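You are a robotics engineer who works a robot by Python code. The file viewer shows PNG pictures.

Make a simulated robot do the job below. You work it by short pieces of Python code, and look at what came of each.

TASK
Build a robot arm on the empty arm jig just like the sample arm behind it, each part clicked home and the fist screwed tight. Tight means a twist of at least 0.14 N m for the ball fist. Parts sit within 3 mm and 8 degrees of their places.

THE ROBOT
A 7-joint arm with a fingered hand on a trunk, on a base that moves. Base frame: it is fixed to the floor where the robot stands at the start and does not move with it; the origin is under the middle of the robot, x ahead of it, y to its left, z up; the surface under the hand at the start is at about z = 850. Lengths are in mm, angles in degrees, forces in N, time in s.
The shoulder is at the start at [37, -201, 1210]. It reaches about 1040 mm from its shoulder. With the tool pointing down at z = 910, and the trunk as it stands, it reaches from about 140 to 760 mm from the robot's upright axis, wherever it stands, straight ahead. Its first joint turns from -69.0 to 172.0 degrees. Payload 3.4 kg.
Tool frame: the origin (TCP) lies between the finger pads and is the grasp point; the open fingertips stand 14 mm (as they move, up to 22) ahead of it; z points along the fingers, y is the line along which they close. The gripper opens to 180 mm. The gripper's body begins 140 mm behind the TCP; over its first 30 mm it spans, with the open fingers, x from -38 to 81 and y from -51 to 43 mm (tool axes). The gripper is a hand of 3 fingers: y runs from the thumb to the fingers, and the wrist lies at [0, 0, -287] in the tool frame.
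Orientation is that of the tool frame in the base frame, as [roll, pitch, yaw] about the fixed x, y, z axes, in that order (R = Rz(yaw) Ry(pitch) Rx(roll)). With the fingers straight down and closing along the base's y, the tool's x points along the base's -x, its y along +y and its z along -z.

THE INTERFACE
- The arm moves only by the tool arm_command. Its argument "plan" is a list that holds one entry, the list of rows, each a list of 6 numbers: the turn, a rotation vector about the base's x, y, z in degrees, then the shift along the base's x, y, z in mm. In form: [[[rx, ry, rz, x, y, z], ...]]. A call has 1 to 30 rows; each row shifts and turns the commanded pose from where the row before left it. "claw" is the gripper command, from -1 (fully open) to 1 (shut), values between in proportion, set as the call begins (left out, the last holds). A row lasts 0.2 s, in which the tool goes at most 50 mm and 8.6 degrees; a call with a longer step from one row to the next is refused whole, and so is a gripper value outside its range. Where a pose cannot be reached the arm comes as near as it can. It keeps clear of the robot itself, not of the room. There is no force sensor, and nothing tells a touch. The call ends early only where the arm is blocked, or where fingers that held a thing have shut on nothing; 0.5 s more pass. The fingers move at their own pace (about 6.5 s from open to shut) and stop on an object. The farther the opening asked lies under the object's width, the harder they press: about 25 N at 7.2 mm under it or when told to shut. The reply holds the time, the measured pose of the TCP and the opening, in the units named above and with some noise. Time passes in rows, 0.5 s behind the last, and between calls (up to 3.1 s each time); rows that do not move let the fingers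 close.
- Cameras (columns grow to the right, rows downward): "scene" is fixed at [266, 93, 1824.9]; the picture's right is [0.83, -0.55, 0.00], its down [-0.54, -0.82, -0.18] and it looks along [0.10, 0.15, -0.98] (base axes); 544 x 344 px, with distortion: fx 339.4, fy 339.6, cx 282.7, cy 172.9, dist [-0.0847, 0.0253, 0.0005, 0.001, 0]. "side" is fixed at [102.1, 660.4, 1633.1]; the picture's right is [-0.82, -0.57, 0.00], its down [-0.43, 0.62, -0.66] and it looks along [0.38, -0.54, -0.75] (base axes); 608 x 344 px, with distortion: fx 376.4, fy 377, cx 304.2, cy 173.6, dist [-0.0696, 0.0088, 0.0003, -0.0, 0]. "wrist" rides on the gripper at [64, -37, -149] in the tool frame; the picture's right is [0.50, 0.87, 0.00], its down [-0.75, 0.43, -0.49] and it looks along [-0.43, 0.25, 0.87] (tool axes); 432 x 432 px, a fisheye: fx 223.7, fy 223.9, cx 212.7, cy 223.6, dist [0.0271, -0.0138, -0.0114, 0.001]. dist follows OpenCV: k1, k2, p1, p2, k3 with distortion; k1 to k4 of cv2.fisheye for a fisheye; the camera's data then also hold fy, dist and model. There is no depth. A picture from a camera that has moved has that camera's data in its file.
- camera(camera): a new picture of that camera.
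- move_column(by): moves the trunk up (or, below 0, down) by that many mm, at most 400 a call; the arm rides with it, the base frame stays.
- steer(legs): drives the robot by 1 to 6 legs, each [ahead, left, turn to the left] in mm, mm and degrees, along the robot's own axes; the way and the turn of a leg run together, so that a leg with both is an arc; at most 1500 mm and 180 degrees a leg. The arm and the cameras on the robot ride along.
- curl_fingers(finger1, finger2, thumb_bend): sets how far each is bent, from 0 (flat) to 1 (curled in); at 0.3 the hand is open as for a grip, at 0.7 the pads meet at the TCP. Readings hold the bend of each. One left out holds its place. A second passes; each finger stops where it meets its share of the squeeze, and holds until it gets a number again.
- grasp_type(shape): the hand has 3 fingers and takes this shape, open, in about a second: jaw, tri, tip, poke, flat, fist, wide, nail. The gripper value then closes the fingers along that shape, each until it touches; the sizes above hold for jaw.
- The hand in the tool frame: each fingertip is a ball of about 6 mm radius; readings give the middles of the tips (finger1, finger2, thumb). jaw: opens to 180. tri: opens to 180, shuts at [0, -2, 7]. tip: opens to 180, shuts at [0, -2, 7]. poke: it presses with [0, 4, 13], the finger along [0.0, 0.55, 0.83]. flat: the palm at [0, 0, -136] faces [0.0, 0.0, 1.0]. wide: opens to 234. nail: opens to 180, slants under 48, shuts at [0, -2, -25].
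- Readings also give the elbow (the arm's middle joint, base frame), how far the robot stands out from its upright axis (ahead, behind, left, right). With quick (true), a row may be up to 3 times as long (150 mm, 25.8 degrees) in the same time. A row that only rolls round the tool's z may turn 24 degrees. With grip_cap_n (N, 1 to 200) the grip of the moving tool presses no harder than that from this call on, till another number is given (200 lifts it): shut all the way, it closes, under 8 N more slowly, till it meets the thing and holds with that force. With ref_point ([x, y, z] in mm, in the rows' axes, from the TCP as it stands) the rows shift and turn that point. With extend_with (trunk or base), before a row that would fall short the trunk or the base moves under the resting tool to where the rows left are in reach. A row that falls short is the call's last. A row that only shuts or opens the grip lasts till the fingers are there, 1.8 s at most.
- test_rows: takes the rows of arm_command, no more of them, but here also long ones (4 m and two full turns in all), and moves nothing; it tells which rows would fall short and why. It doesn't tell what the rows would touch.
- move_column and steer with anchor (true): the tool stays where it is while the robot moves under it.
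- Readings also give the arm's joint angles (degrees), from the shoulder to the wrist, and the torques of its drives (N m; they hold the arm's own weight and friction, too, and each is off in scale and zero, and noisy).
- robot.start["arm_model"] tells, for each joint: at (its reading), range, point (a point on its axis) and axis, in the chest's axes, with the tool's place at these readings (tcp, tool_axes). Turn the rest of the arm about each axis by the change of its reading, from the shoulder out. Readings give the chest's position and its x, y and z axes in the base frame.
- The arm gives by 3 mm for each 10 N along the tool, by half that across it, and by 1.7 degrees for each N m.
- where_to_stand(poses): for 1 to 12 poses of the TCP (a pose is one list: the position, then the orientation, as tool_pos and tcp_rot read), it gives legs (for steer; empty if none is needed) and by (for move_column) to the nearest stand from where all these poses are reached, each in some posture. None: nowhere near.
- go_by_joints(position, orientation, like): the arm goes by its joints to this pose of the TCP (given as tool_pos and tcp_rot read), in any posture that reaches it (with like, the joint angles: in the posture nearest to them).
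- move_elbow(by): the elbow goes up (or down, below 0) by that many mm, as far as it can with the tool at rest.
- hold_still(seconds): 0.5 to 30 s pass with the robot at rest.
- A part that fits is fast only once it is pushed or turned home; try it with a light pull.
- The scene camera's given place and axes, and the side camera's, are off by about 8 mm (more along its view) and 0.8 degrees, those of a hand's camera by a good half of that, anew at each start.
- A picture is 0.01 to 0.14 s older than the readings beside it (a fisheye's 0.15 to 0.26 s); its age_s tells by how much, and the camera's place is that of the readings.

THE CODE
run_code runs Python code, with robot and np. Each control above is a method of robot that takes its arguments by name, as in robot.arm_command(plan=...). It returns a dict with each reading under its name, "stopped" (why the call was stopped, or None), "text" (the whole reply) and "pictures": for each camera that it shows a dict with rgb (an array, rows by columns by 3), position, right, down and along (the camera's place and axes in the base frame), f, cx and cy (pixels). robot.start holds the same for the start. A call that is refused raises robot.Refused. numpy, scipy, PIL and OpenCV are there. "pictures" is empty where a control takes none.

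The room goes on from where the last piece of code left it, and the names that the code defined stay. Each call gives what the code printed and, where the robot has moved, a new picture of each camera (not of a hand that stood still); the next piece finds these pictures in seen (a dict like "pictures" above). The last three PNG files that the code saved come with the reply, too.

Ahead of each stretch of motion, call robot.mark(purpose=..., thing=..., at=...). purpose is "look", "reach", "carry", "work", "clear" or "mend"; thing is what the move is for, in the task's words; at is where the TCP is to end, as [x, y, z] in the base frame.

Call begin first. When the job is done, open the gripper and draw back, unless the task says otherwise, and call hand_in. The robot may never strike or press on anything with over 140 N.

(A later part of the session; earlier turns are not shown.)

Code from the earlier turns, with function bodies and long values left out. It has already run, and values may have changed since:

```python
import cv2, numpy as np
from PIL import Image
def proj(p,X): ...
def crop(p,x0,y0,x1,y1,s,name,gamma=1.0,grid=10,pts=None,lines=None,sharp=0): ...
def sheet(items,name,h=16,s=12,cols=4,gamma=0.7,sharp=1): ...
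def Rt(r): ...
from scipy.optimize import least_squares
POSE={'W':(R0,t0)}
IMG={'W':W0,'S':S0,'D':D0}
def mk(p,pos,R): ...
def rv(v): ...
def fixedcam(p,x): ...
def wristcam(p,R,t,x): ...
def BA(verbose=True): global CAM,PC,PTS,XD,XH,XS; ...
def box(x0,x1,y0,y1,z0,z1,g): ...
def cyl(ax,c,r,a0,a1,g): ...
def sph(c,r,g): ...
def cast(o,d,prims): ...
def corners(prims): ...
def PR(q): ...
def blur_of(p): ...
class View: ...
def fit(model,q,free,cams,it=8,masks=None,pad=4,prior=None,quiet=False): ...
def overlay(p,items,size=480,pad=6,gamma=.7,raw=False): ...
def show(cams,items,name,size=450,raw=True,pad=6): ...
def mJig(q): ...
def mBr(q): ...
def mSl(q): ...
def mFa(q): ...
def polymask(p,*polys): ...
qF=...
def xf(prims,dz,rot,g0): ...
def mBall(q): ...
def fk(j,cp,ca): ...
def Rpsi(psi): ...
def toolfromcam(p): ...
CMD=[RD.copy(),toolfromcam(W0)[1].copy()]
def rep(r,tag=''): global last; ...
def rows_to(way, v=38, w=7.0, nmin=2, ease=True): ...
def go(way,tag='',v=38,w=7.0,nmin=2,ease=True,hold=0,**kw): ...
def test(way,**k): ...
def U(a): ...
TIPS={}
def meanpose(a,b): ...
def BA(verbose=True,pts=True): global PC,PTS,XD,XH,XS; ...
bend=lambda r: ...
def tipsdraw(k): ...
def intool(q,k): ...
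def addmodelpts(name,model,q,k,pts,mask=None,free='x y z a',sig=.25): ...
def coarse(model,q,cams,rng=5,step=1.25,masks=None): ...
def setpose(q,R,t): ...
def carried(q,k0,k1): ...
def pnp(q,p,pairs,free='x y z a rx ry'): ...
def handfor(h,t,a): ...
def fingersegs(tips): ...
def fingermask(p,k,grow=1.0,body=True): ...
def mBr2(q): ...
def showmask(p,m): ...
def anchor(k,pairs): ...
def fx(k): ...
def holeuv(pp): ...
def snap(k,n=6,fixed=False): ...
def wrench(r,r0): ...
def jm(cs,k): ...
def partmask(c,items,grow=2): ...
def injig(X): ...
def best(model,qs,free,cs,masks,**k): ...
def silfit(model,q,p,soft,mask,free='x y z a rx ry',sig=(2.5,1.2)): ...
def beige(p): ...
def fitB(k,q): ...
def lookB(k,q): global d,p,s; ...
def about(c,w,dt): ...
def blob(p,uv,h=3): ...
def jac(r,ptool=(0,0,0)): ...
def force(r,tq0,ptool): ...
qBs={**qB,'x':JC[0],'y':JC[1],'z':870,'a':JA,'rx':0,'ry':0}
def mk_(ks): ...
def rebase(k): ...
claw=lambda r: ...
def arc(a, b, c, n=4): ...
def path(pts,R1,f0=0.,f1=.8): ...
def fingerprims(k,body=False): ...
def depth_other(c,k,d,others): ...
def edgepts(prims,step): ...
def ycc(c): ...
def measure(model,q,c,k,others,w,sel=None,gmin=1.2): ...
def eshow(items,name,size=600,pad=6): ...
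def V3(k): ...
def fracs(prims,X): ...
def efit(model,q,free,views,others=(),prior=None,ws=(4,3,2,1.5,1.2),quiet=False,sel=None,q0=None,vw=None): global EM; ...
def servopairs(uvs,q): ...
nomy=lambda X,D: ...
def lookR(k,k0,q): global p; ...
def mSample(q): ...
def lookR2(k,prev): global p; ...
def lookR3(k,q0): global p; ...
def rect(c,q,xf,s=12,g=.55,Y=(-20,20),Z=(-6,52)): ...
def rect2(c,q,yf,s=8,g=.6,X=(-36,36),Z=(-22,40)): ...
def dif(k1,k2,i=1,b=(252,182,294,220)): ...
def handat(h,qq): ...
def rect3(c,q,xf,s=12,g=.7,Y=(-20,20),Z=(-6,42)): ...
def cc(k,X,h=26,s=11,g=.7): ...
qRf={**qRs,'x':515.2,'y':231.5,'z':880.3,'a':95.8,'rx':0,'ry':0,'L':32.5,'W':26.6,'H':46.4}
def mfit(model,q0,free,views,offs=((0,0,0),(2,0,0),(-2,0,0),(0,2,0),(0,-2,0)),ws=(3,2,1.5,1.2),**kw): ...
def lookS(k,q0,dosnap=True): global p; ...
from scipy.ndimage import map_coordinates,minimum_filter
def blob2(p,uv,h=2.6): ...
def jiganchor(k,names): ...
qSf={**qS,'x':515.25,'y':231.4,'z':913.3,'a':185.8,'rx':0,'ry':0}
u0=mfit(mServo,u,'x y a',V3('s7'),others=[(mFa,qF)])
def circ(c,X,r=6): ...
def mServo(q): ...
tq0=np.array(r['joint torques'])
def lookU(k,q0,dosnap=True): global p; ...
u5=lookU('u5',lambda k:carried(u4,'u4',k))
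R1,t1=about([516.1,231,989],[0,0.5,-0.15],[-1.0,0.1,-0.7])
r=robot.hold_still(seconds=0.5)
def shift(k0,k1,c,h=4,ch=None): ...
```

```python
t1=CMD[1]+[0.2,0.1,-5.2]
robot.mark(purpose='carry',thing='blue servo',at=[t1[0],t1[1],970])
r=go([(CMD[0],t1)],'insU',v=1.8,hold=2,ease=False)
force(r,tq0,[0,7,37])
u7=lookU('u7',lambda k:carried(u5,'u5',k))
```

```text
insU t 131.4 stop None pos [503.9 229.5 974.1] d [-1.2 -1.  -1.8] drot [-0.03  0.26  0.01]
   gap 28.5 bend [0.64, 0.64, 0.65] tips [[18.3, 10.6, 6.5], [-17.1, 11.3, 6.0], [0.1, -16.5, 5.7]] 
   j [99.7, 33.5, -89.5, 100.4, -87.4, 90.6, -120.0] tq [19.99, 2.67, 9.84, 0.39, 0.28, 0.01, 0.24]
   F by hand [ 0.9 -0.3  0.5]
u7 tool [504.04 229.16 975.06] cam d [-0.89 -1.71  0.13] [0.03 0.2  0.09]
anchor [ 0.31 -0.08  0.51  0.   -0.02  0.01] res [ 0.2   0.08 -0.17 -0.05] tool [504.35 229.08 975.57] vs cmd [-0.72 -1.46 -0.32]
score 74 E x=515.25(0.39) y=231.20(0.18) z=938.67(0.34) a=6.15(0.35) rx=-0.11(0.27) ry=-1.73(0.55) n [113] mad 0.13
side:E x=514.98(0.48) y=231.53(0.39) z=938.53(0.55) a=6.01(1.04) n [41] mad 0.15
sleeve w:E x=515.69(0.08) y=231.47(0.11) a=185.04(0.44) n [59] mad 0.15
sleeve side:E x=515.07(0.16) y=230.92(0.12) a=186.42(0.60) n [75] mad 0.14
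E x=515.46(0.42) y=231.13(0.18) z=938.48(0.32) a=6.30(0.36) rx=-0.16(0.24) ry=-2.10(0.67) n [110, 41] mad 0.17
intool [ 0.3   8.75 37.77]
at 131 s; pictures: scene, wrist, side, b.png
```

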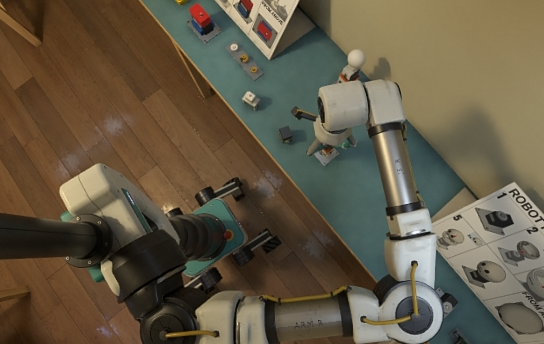

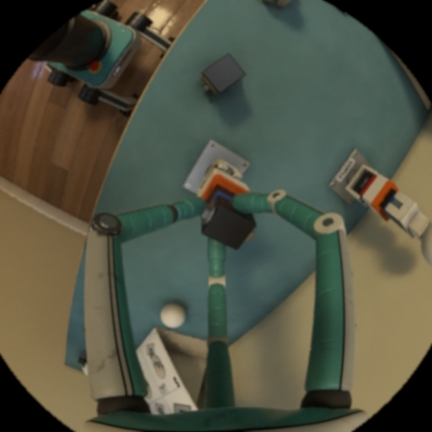

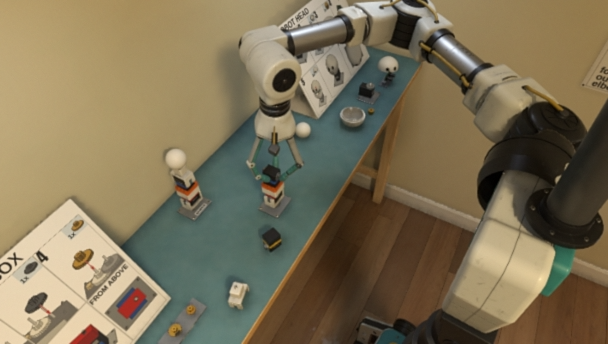

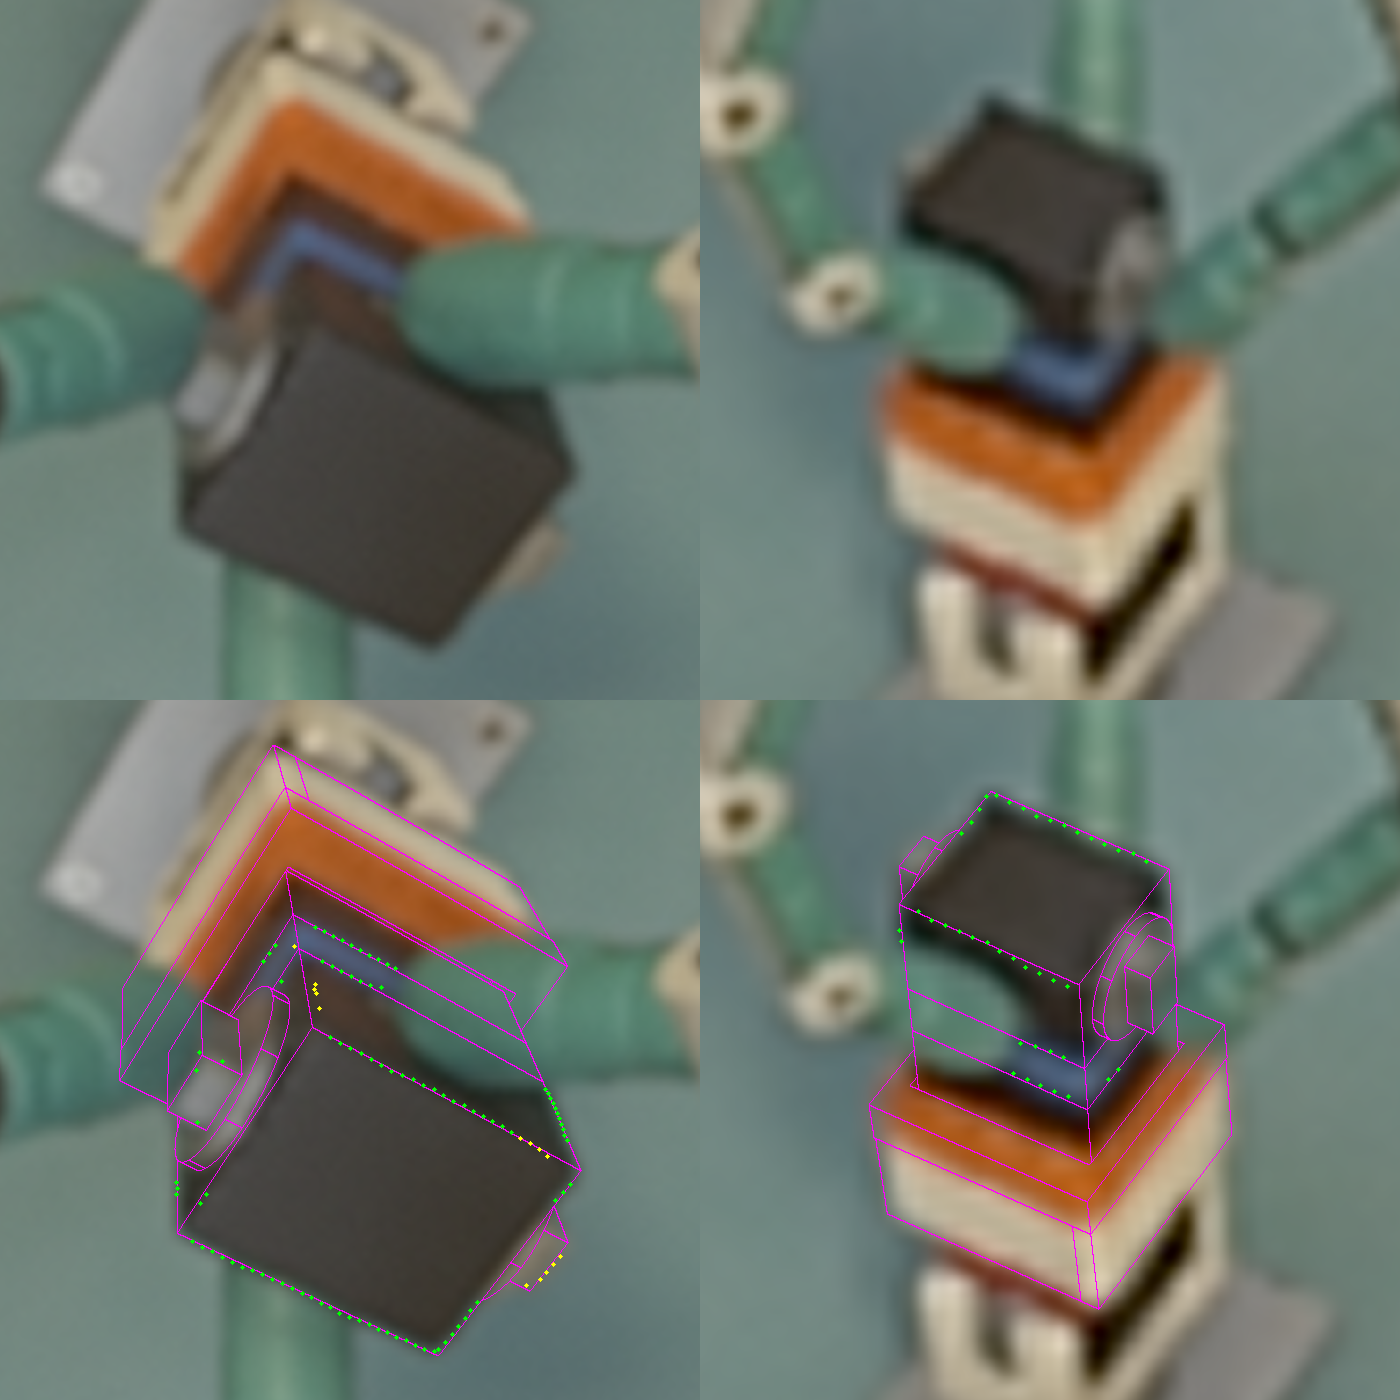

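```python
R1,t1=about([515.2,231.2,938],[0,0.5,0],[0,0,-15.5])
robot.mark(purpose='work',thing='blue servo (press it home)',at=[t1[0],t1[1],968])
r=go([(R1,t1)],'pressU',v=4,hold=2,ease=False)
force(r,tq0,[0,7,37])
u8=lookU('u8',lambda k:{**u7,'ry':0,'x':515.2,'z':POSE[k][1][2]-35.5})
```

```text
pressU t 132.9 stop None pos [505.6 230.9 969.4] d [0.2 0.4 8.9] drot [ 0.4  -0.39  0.01]
   gap 32.5 bend [0.64, 0.65, 0.64] tips [[18.5, 8.7, 5.6], [-17.0, 9.1, 5.7], [0.0, -15.8, 5.2]] 
   j [98.8, 33.4, -89.7, 99.9, -88.0, 89.9, -120.4] tq [12.19, 2.13, 3.02, 1.16, -0.77, -0.02, 0.23]
   F by hand [  2.    0.4 -17.2]
u8 tool [505.54 230.56 968.53] cam d [ 0.07 -0.32  7.19] [ 0.17 -0.29  0.01]
anchor [-0.17 -0.71  0.14 -0.02  0.   -0.02] res [-0.03  0.13 -0.01 -0.09] tool [505.36 229.85 968.68] vs cmd [-0.04 -0.69  8.2 ]
score 77 E x=511.50(0.52) y=231.79(0.17) z=934.38(0.36) a=5.00(0.31) rx=-1.25(0.24) ry=4.22(0.62) n [128] mad 0.13
side:E x=510.37(0.42) y=232.03(0.37) z=934.37(0.50) a=6.08(1.13) n [44] mad 0.20
sleeve w:E x=515.99(0.08) y=231.35(0.10) a=185.72(0.41) n [53] mad 0.12
sleeve side:E x=515.16(0.20) y=231.03(0.12) a=186.06(0.63) n [75] mad 0.15
E x=512.43(0.50) y=231.63(0.16) z=933.75(0.32) a=5.32(0.33) rx=-1.15(0.23) ry=3.23(0.67) n [126, 41] mad 0.14
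intool [ 0.4   4.81 35.35]
at 133 s; pictures: scene, wrist, side, b.png
```

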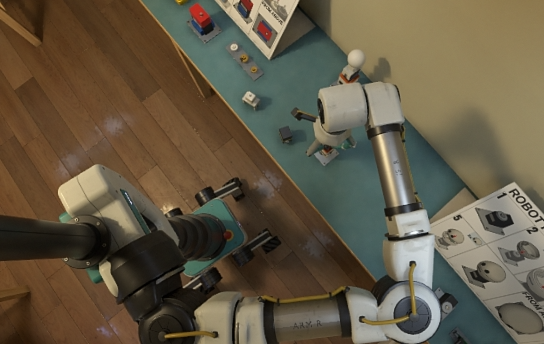

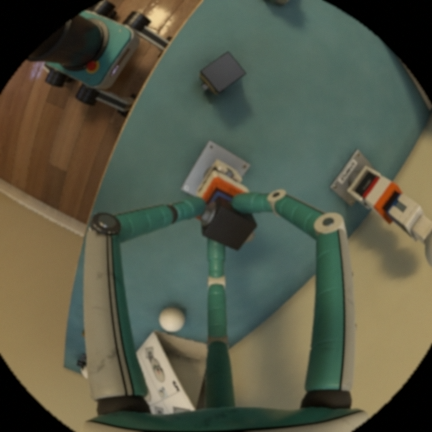

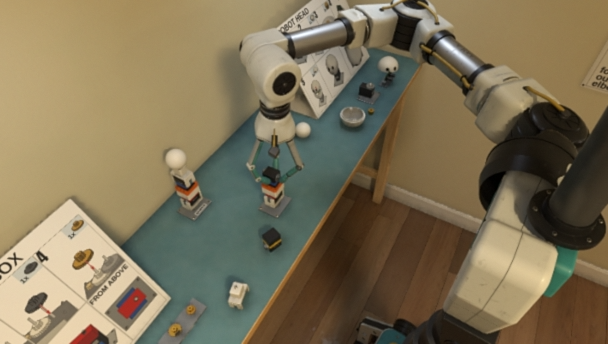

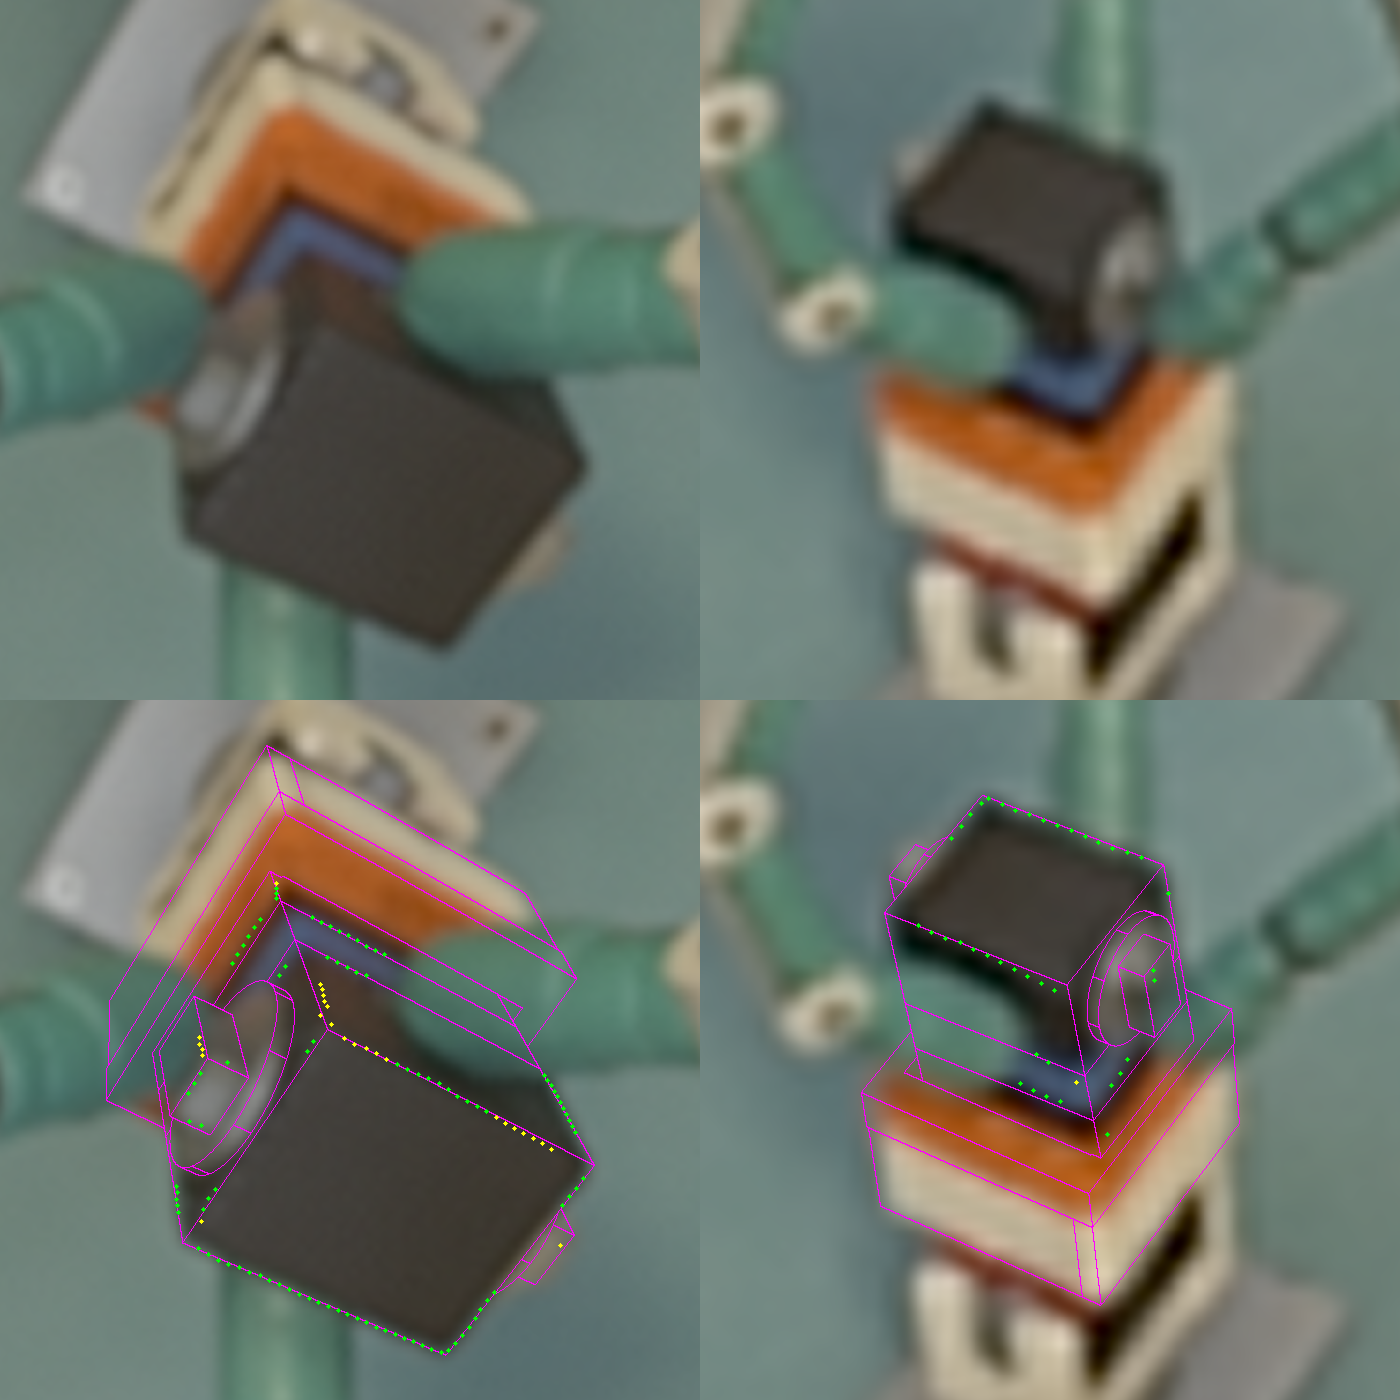

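```python
t1=CMD[1].copy();t1[2]=974.0
robot.mark(purpose='work',thing='blue servo (light pull to check the click)',at=list(t1))
r=go([(CMD[0],t1)],'pullU',v=7,hold=2)
force(r,tq0,[0,7,37])
u9=lookU('u9',lambda k:{**u7,'ry':0,'x':515.2,'z':POSE[k][1][2]-37})
Image.fromarray(dif('u9','u8',b=(250,156,296,204))).save('a.png')
```

```text
pullU t 134.2 stop None pos [504.7 229.5 970.3] d [-0.7 -1.  -3.7] drot [ 0.01  0.27 -0.08]
   gap 32.3 bend [0.64, 0.65, 0.64] tips [[18.5, 8.7, 5.6], [-17.0, 9.1, 5.7], [0.0, -15.8, 5.2]] 
   j [99.1, 33.4, -89.5, 99.9, -87.4, 90.5, -120.4] tq [23.8, 3.36, 12.11, 0.62, 0.43, 0.46, 0.28]
   F by hand [ 0.6 -2.2  8. ]
u9 tool [505.42 229.64 970.6 ] cam d [ 0.74 -0.77 -3.11] [-0.08  0.27  0.11]
anchor [ 0.14 -0.06  0.06 -0.   -0.    0.  ] res [ 0.03 -0.02 -0.02  0.03] tool [505.56 229.58 970.66] vs cmd [ 0.16 -0.96 -3.34]
score 69 E x=514.49(0.49) y=231.50(0.18) z=933.07(0.40) a=5.46(0.34) rx=-0.52(0.28) ry=0.51(0.66) n [114] mad 0.12
side:E x=514.52(0.58) y=231.12(0.42) z=932.89(0.58) a=5.15(1.55) n [39] mad 0.15
sleeve w:E x=515.76(0.08) y=231.30(0.09) a=185.41(0.45) n [58] mad 0.13
sleeve side:E x=515.13(0.17) y=230.90(0.11) a=186.06(0.60) n [76] mad 0.13
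E x=514.54(0.40) y=231.57(0.17) z=933.17(0.31) a=5.55(0.34) rx=-0.46(0.27) ry=0.35(0.59) n [112, 37] mad 0.15
intool [ 0.49  6.98 37.96]
at 134 s; pictures: scene, wrist, side, b.png, a.png
```

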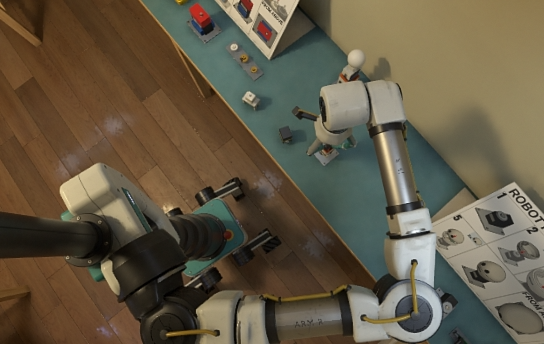

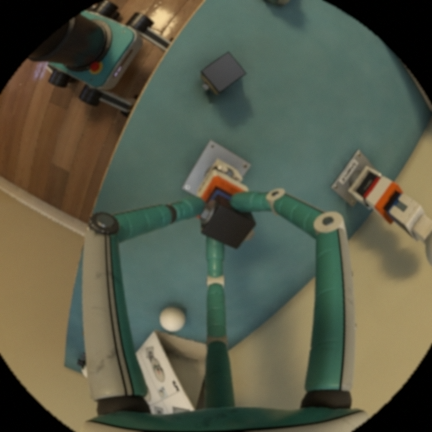

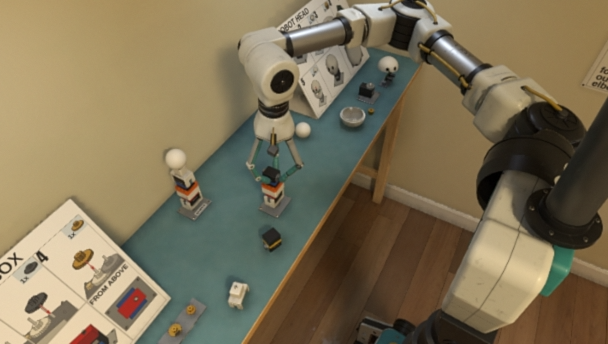

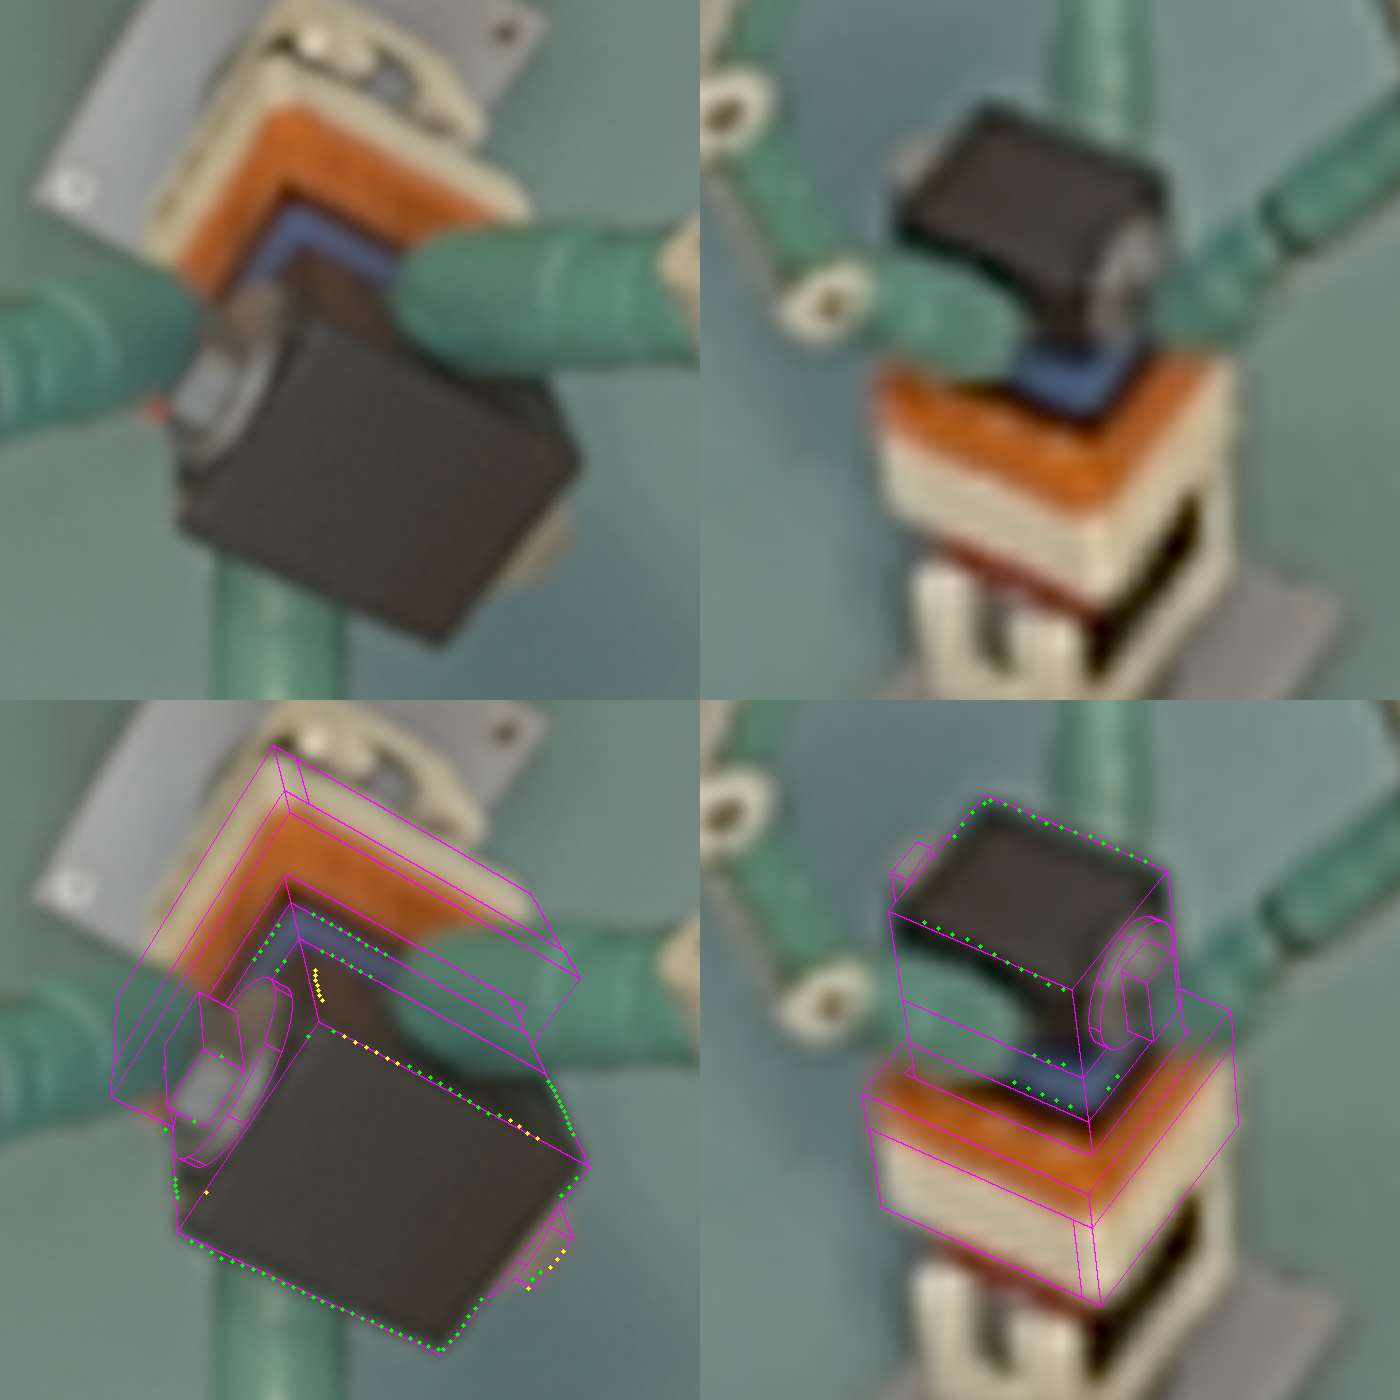

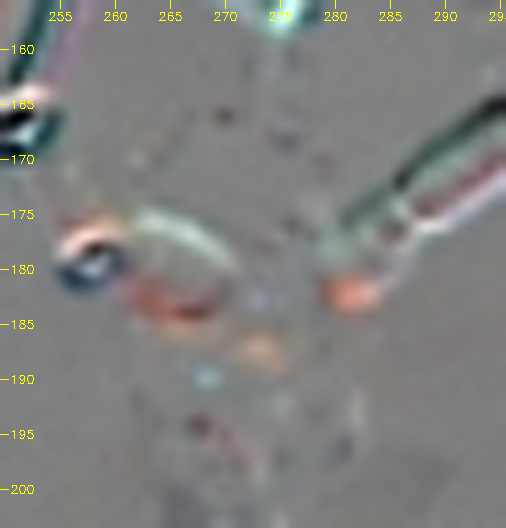

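```python
qUf={**u9,'x':515.1,'y':231.4,'z':932.9,'a':5.8,'rx':0,'ry':0}
STACK=[(mBr,qBs),(mServo,qRf),(mSl,qSf),(mServo,qUf)]
s_,d_=fx('u9')
f0=efit(mFa,qF,'x y a',[(s_,'u9'),(d_,'u9')])
def shifted(k,dt):
    return wristcam(IMG[k],POSE[k][0],POSE[k][1]+np.array(dt),XH)
c1=shifted('u1',[419.3-416.89,414.6-418.82,0]);PC['u1x']=(POSE['u1'][0],POSE['u1'][1]+[2.41,-4.22,0]);TIPS['u1x']=TIPS['u1'];CAM['u1x']=c1
f1=efit(mFa,f0,'x y a',[(c1,'u1x')])
f1=efit(mFa,f1,'x y a L W H bl bw bh',[(c1,'u1x'),(s_,'u9'),(d_,'u9'),(CAM['r1'],'r1')],ws=(3,2,1.5,1.2),others=[(mServo,u0)]);eshow([(mFa,f1)],'a.png',size=480)
f2=efit(mFa,f1,'x y a L W bl bw',[(c1,'u1x')],ws=(2,1.5,1.2));eshow([(mFa,f2)],'b.png',size=700)
```

```text
E x=421.76(0.12) y=476.23(0.14) a=112.09(0.57) n [44, 73] mad 0.22
E x=422.18(0.06) y=474.55(0.04) a=110.99(0.24) n [195] mad 0.16
E x=422.32(0.05) y=475.11(0.05) a=112.73(0.15) L=45.25(0.10) W=26.95(0.15) H=30.81(0.11) bl=24.05(0.22) bw=21.47(0.11) bh=52.51(0.13) n [132, 43, 71, 200] mad 0.25
E x=421.92(0.05) y=474.76(0.04) a=111.67(0.21) L=45.18(0.09) W=27.22(0.19) bl=23.96(0.18) bw=20.90(0.10) n [137] mad 0.09
at 134 s; pictures: a.png, b.png
```

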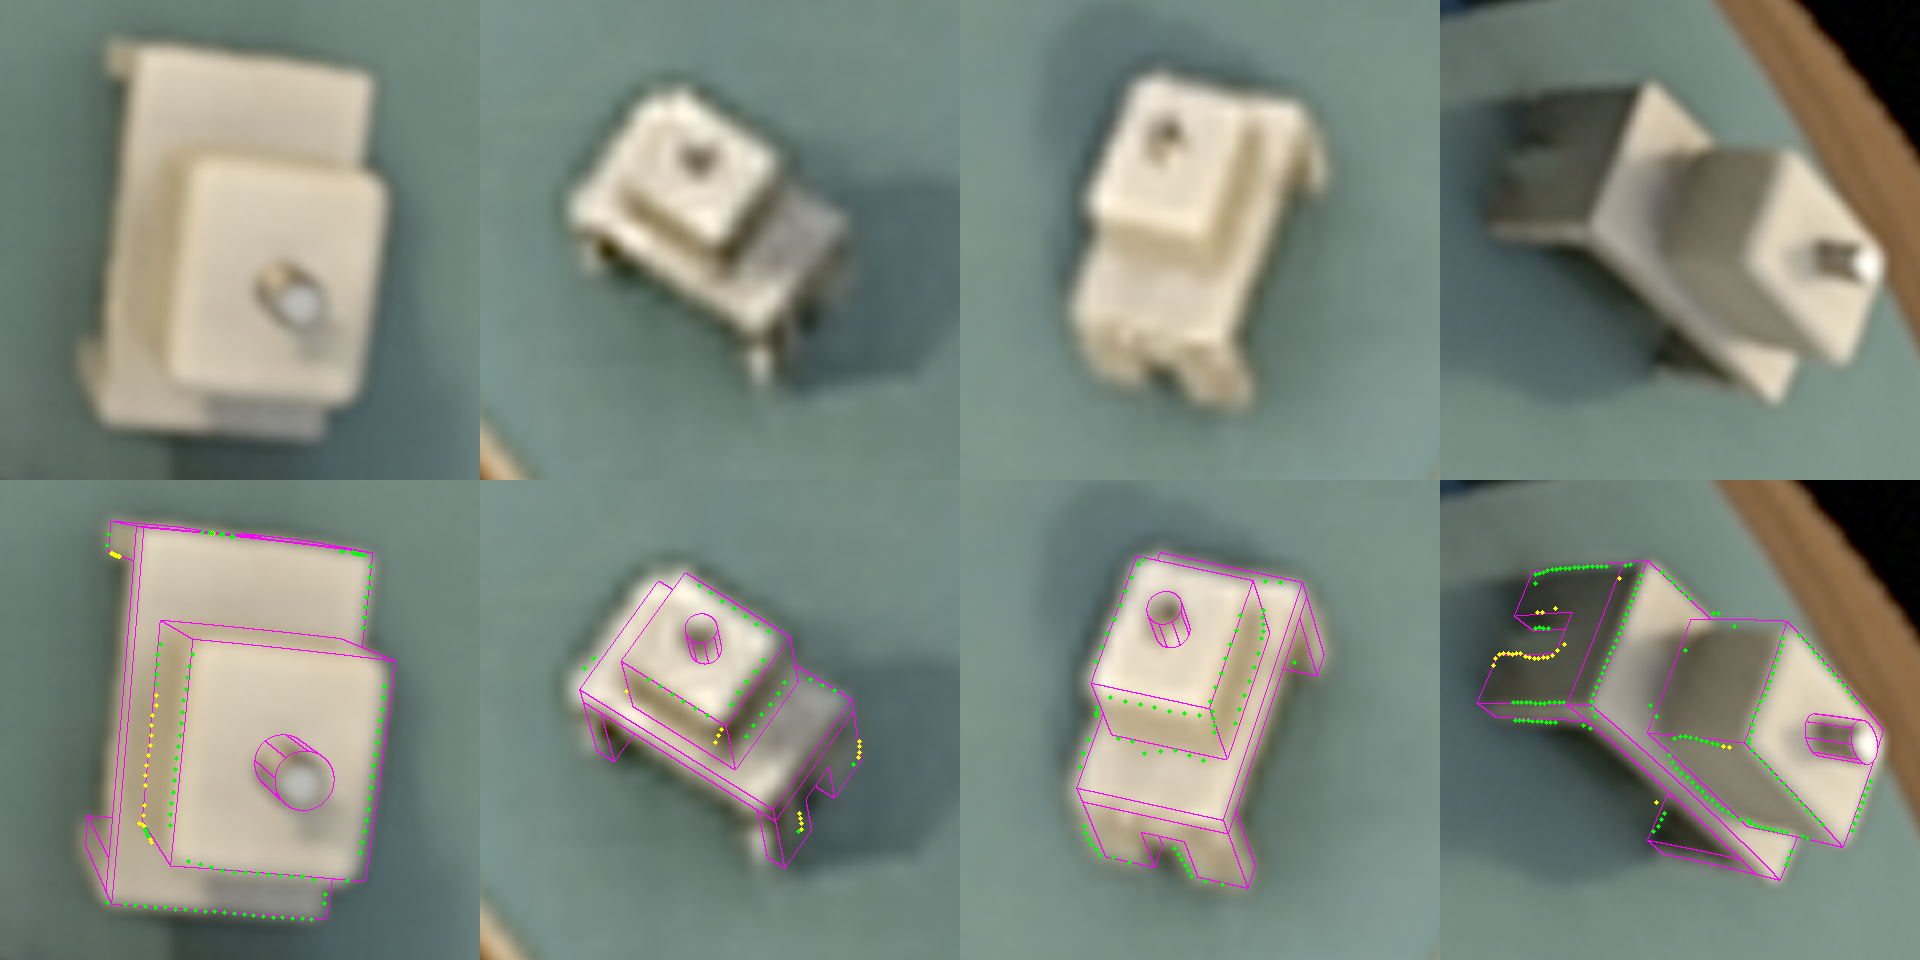

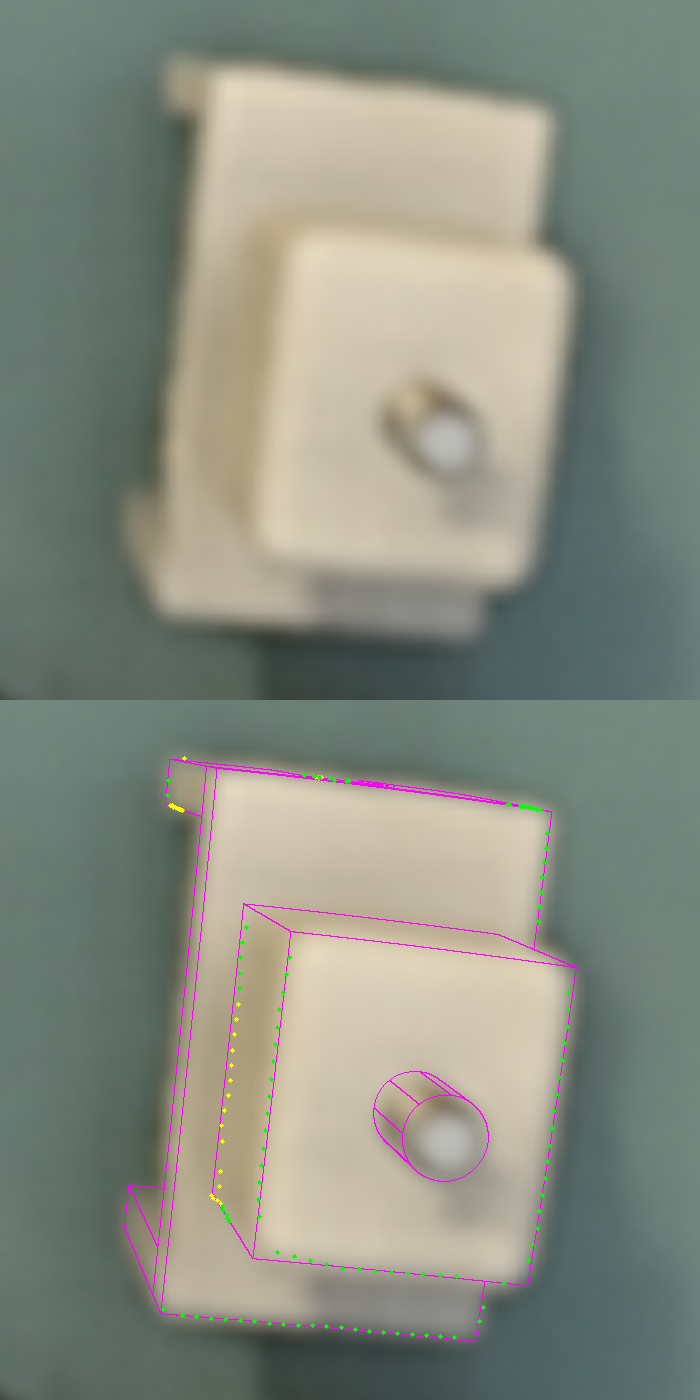

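```python
qF={**f2,'sr':2.3,'a':112.0}
x0,y0=CMD[1][:2]
robot.mark(purpose='clear',thing='blue servo',at=[x0,y0,971])
r=go([(CMD[0],[x0,y0,971])],'relU',nmin=1,hold=1,claw=claw(29))
assert r['finger_gap']>38
a=np.radians(112);tF=np.array([419.5+2.5*np.cos(a),479.0+2.5*np.sin(a),907.]);mid=[(x0+tF[0])/2,(y0+tF[1])/2,995]
pts=[[x0,y0,994]]+arc([x0,y0,994],[x0,y0,1020],mid,4)+arc(mid,[tF[0],tF[1],970],tF,5)
way=path(pts,Rpsi(202),.07,.85)
robot.mark(purpose='reach',thing='forearm bracket',at=[tF[0],tF[1],897])
r=go(way,'toF',v=38,w=8.2,hold=2)
snap('f1',fixed=True);p=CAM['f1']
g1=mfit(mFa,{**qF,'x':419.5,'y':479},'x y z a',[(p,'f1')])
g1b=efit(mFa,g1,'x y a L W H bl bw bh',[(p,'f1')],ws=(2,1.5,1.2));eshow([(mFa,g1b)],'b.png',size=700)
s_,d_=fx('f1');uu=efit(mServo,qUf,'x y z a',[(s_,'f1'),(d_,'f1')],ws=(2,1.5,1.2),others=STACK[:3]);eshow([(mServo,uu)]+STACK[:3],'a.png',size=700)
efit(mSl,qSf,'x y z a',[(s_,'f1'),(d_,'f1')],ws=(2,1.5,1.2),others=STACK[:2]+STACK[3:])
```

```text
relU t 135.3 stop None pos [506.9 229.  969. ] d [ 1.5 -1.5 -2. ] drot [0.14 0.08 0.01]
   gap 43.3 bend [0.6, 0.61, 0.6] tips [[25.8, 13.2, 6.7], [-23.9, 12.3, 6.8], [-0.7, -27.0, 7.1]] 
   j [99.1, 33.5, -89.4, 99.9, -87.6, 90.5, -120.5] tq [19.62, 1.37, 9.52, 1.0, 0.61, 0.08, 0.31]
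toF t 138.5 stop None pos [418.3 479.6 905.6] d [-0.3 -1.7 -1.4] drot [ 0.19  0.07 -0.2 ]
   gap 45.5 bend [0.6, 0.6, 0.6] tips [[24.7, 13.5, 7.2], [-24.3, 14.4, 6.9], [-0.2, -29.1, 6.7]] 
   j [97.0, -3.0, -96.3, 82.8, -85.7, 84.0, -26.6] tq [19.71, 3.52, 9.07, 1.66, 0.53, 0.02, 0.29]
f1 tool [418.47 479.59 905.56] cam d [ 0.09 -1.74 -1.49] [ 0.12  0.04 -0.07]
score 77 E x=421.20(0.16) y=478.15(0.21) z=848.36(0.55) a=111.59(0.28) n [144] mad 0.19
E x=421.31(0.28) y=478.33(0.42) a=111.56(0.26) L=44.93(0.53) W=28.03(0.47) H=30.38(1.20) bl=24.40(0.23) bw=20.39(0.15) bh=52.95(0.96) n [137] mad 0.09
E x=515.08(0.39) y=231.17(0.37) z=931.63(0.59) a=6.67(0.82) n [12, 68] mad 0.24
E x=517.17(0.30) y=228.47(0.28) z=909.18(0.51) a=186.06(0.62) n [24, 67] mad 0.17
at 138 s; pictures: scene, wrist, side, b.png, a.png
```

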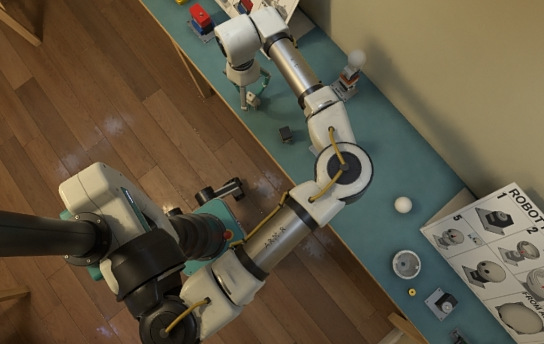

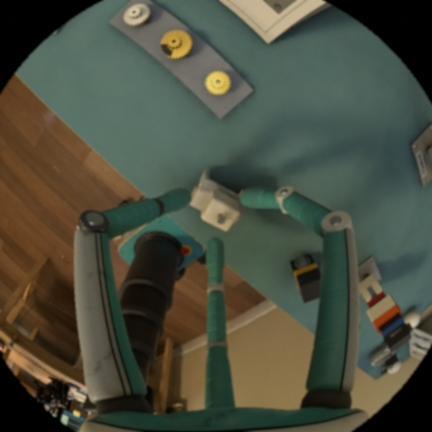

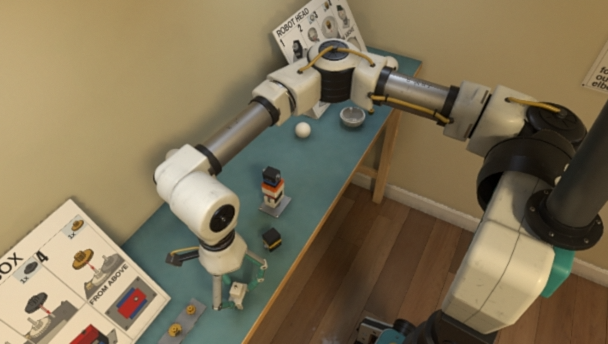

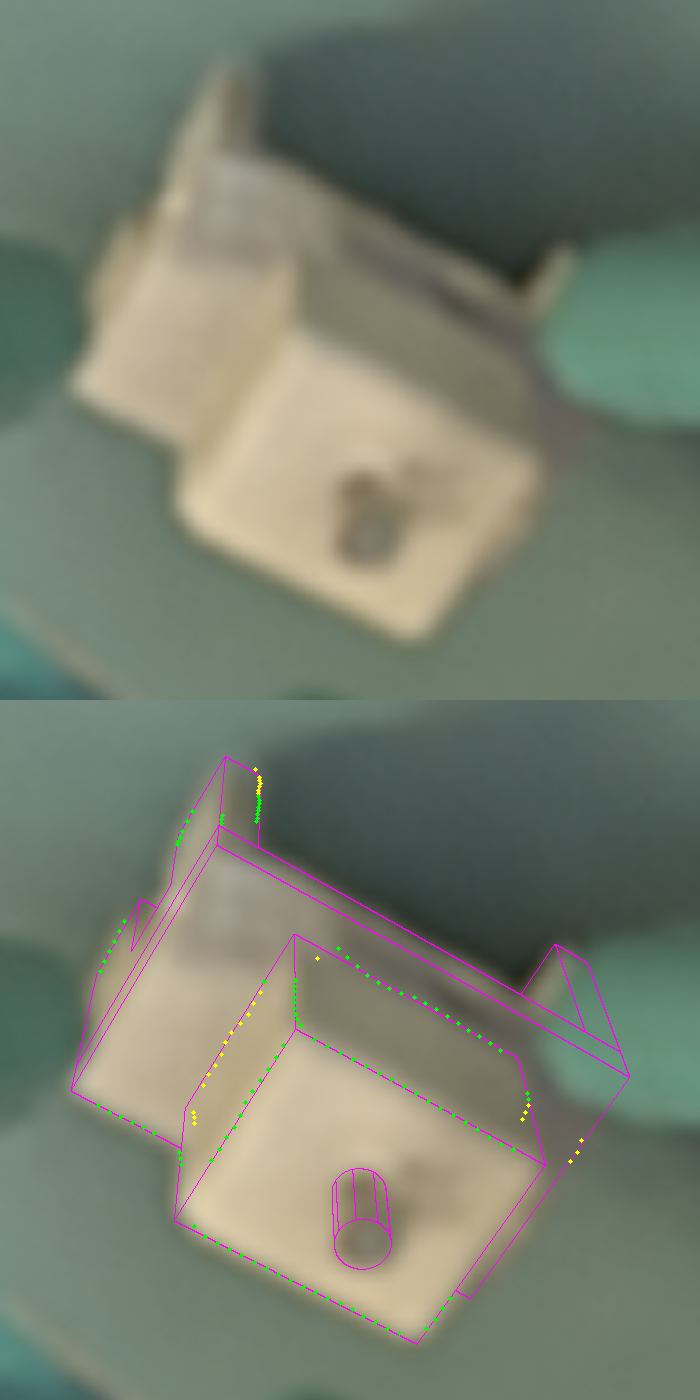

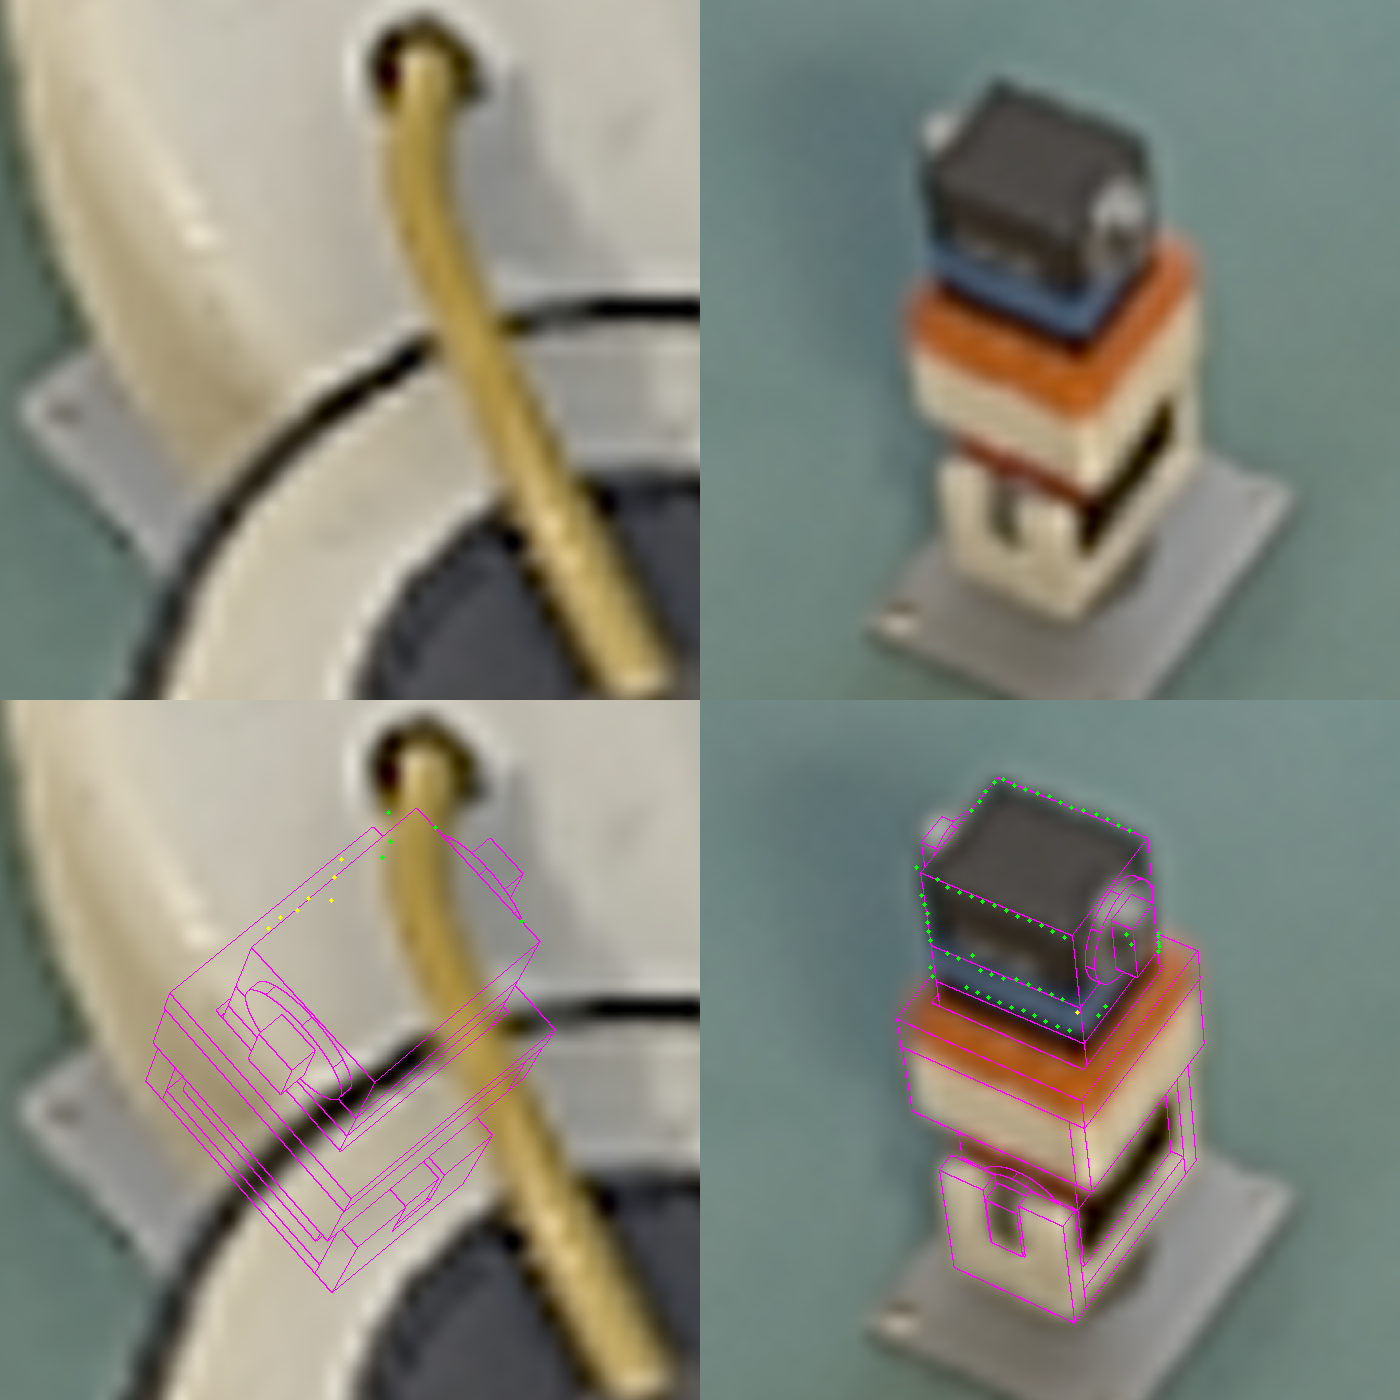

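```python
rebase('f1');qUf['z']=932.4
r=go([(Rpsi(201.8),[420.5,480.7,896.3])],'downF',v=12,claw=claw(23.5),hold=2)
snap('f2');g2=mfit(mFa,g1,'x y z a',[(CAM['f2'],'f2')]);print(intool(g2,'f2')[0])
g2t=efit(mFa,g2,'x y z a rx ry',[(CAM['f2'],'f2')],ws=(1.5,1.2));g1t=efit(mFa,g1,'x y z a rx ry',[(CAM['f1'],'f1')],ws=(1.5,1.2))
assert np.linalg.norm(intool(g2,'f2')[0][:2]-[0,2.5])<2.2
r=go([(CMD[0],CMD[1])],'gripF',nmin=1,claw=1)
snap('f3');d=PC['f3'][0][:,1]*1.5
g3=mfit(mFa,{**g2,'x':g2['x']+d[0],'y':g2['y']+d[1],'z':g2['z']+1.5},'x y z a rx ry',[(CAM['f3'],'f3')]);eshow([(mFa,g3)],'b.png',size=700);print(intool(g3,'f3')[0])
```

```text
downF t 139.6 stop None pos [420.1 481.3 896.8] d [-0.4  0.6  0.5] drot [ 0.28  0.11 -0.  ]
   gap 34.1 bend [0.62, 0.62, 0.63] tips [[21.0, 11.9, 6.9], [-21.1, 12.2, 7.7], [0.3, -24.4, 8.3]] 
   j [96.2, -3.2, -96.9, 82.4, -86.4, 83.3, -26.9] tq [19.6, 2.77, 9.58, 1.48, 0.64, 0.11, 0.26]
f2 tool [420.11 481.35 896.36] cam d [-0.38  0.7  -0.38] [0.13 0.06 0.14]
score 72 E x=420.80(0.15) y=480.24(0.20) z=851.20(0.45) a=112.54(0.39) n [140] mad 0.23
[ 0.23  1.46 45.15]
E x=421.07(0.27) y=479.44(0.32) z=851.82(0.49) a=113.24(0.35) rx=-1.32(0.24) ry=-0.16(0.26) n [149] mad 0.17
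E x=421.72(0.27) y=478.29(0.25) z=848.49(0.81) a=111.87(0.29) rx=-0.02(0.22) ry=-0.69(0.23) n [140] mad 0.16
gripF t 140.9 stop None pos [420.2 481.2 896.9] d [-0.3  0.5  0.6] drot [ 0.28  0.11 -0.  ]
   gap 20.3 bend [0.66, 0.65, 0.66] tips [[14.9, 8.1, 6.5], [-14.2, 8.1, 6.3], [-0.9, -10.5, 6.1]] 
   j [96.2, -3.2, -96.9, 82.4, -86.4, 83.3, -26.9] tq [20.19, 2.45, 9.68, 1.35, 0.64, 0.12, 0.26]
f3 tool [420.21 481.3  896.46] cam d [-0.29  0.7  -0.28] [0.13 0.05 0.14]
score 85 E x=421.45(0.31) y=479.65(0.23) z=853.11(0.44) a=112.57(0.37) rx=2.76(0.22) ry=0.99(0.30) n [132] mad 0.12
[ 0.54  2.16 43.34]
at 141 s; pictures: scene, wrist, side, b.png
```

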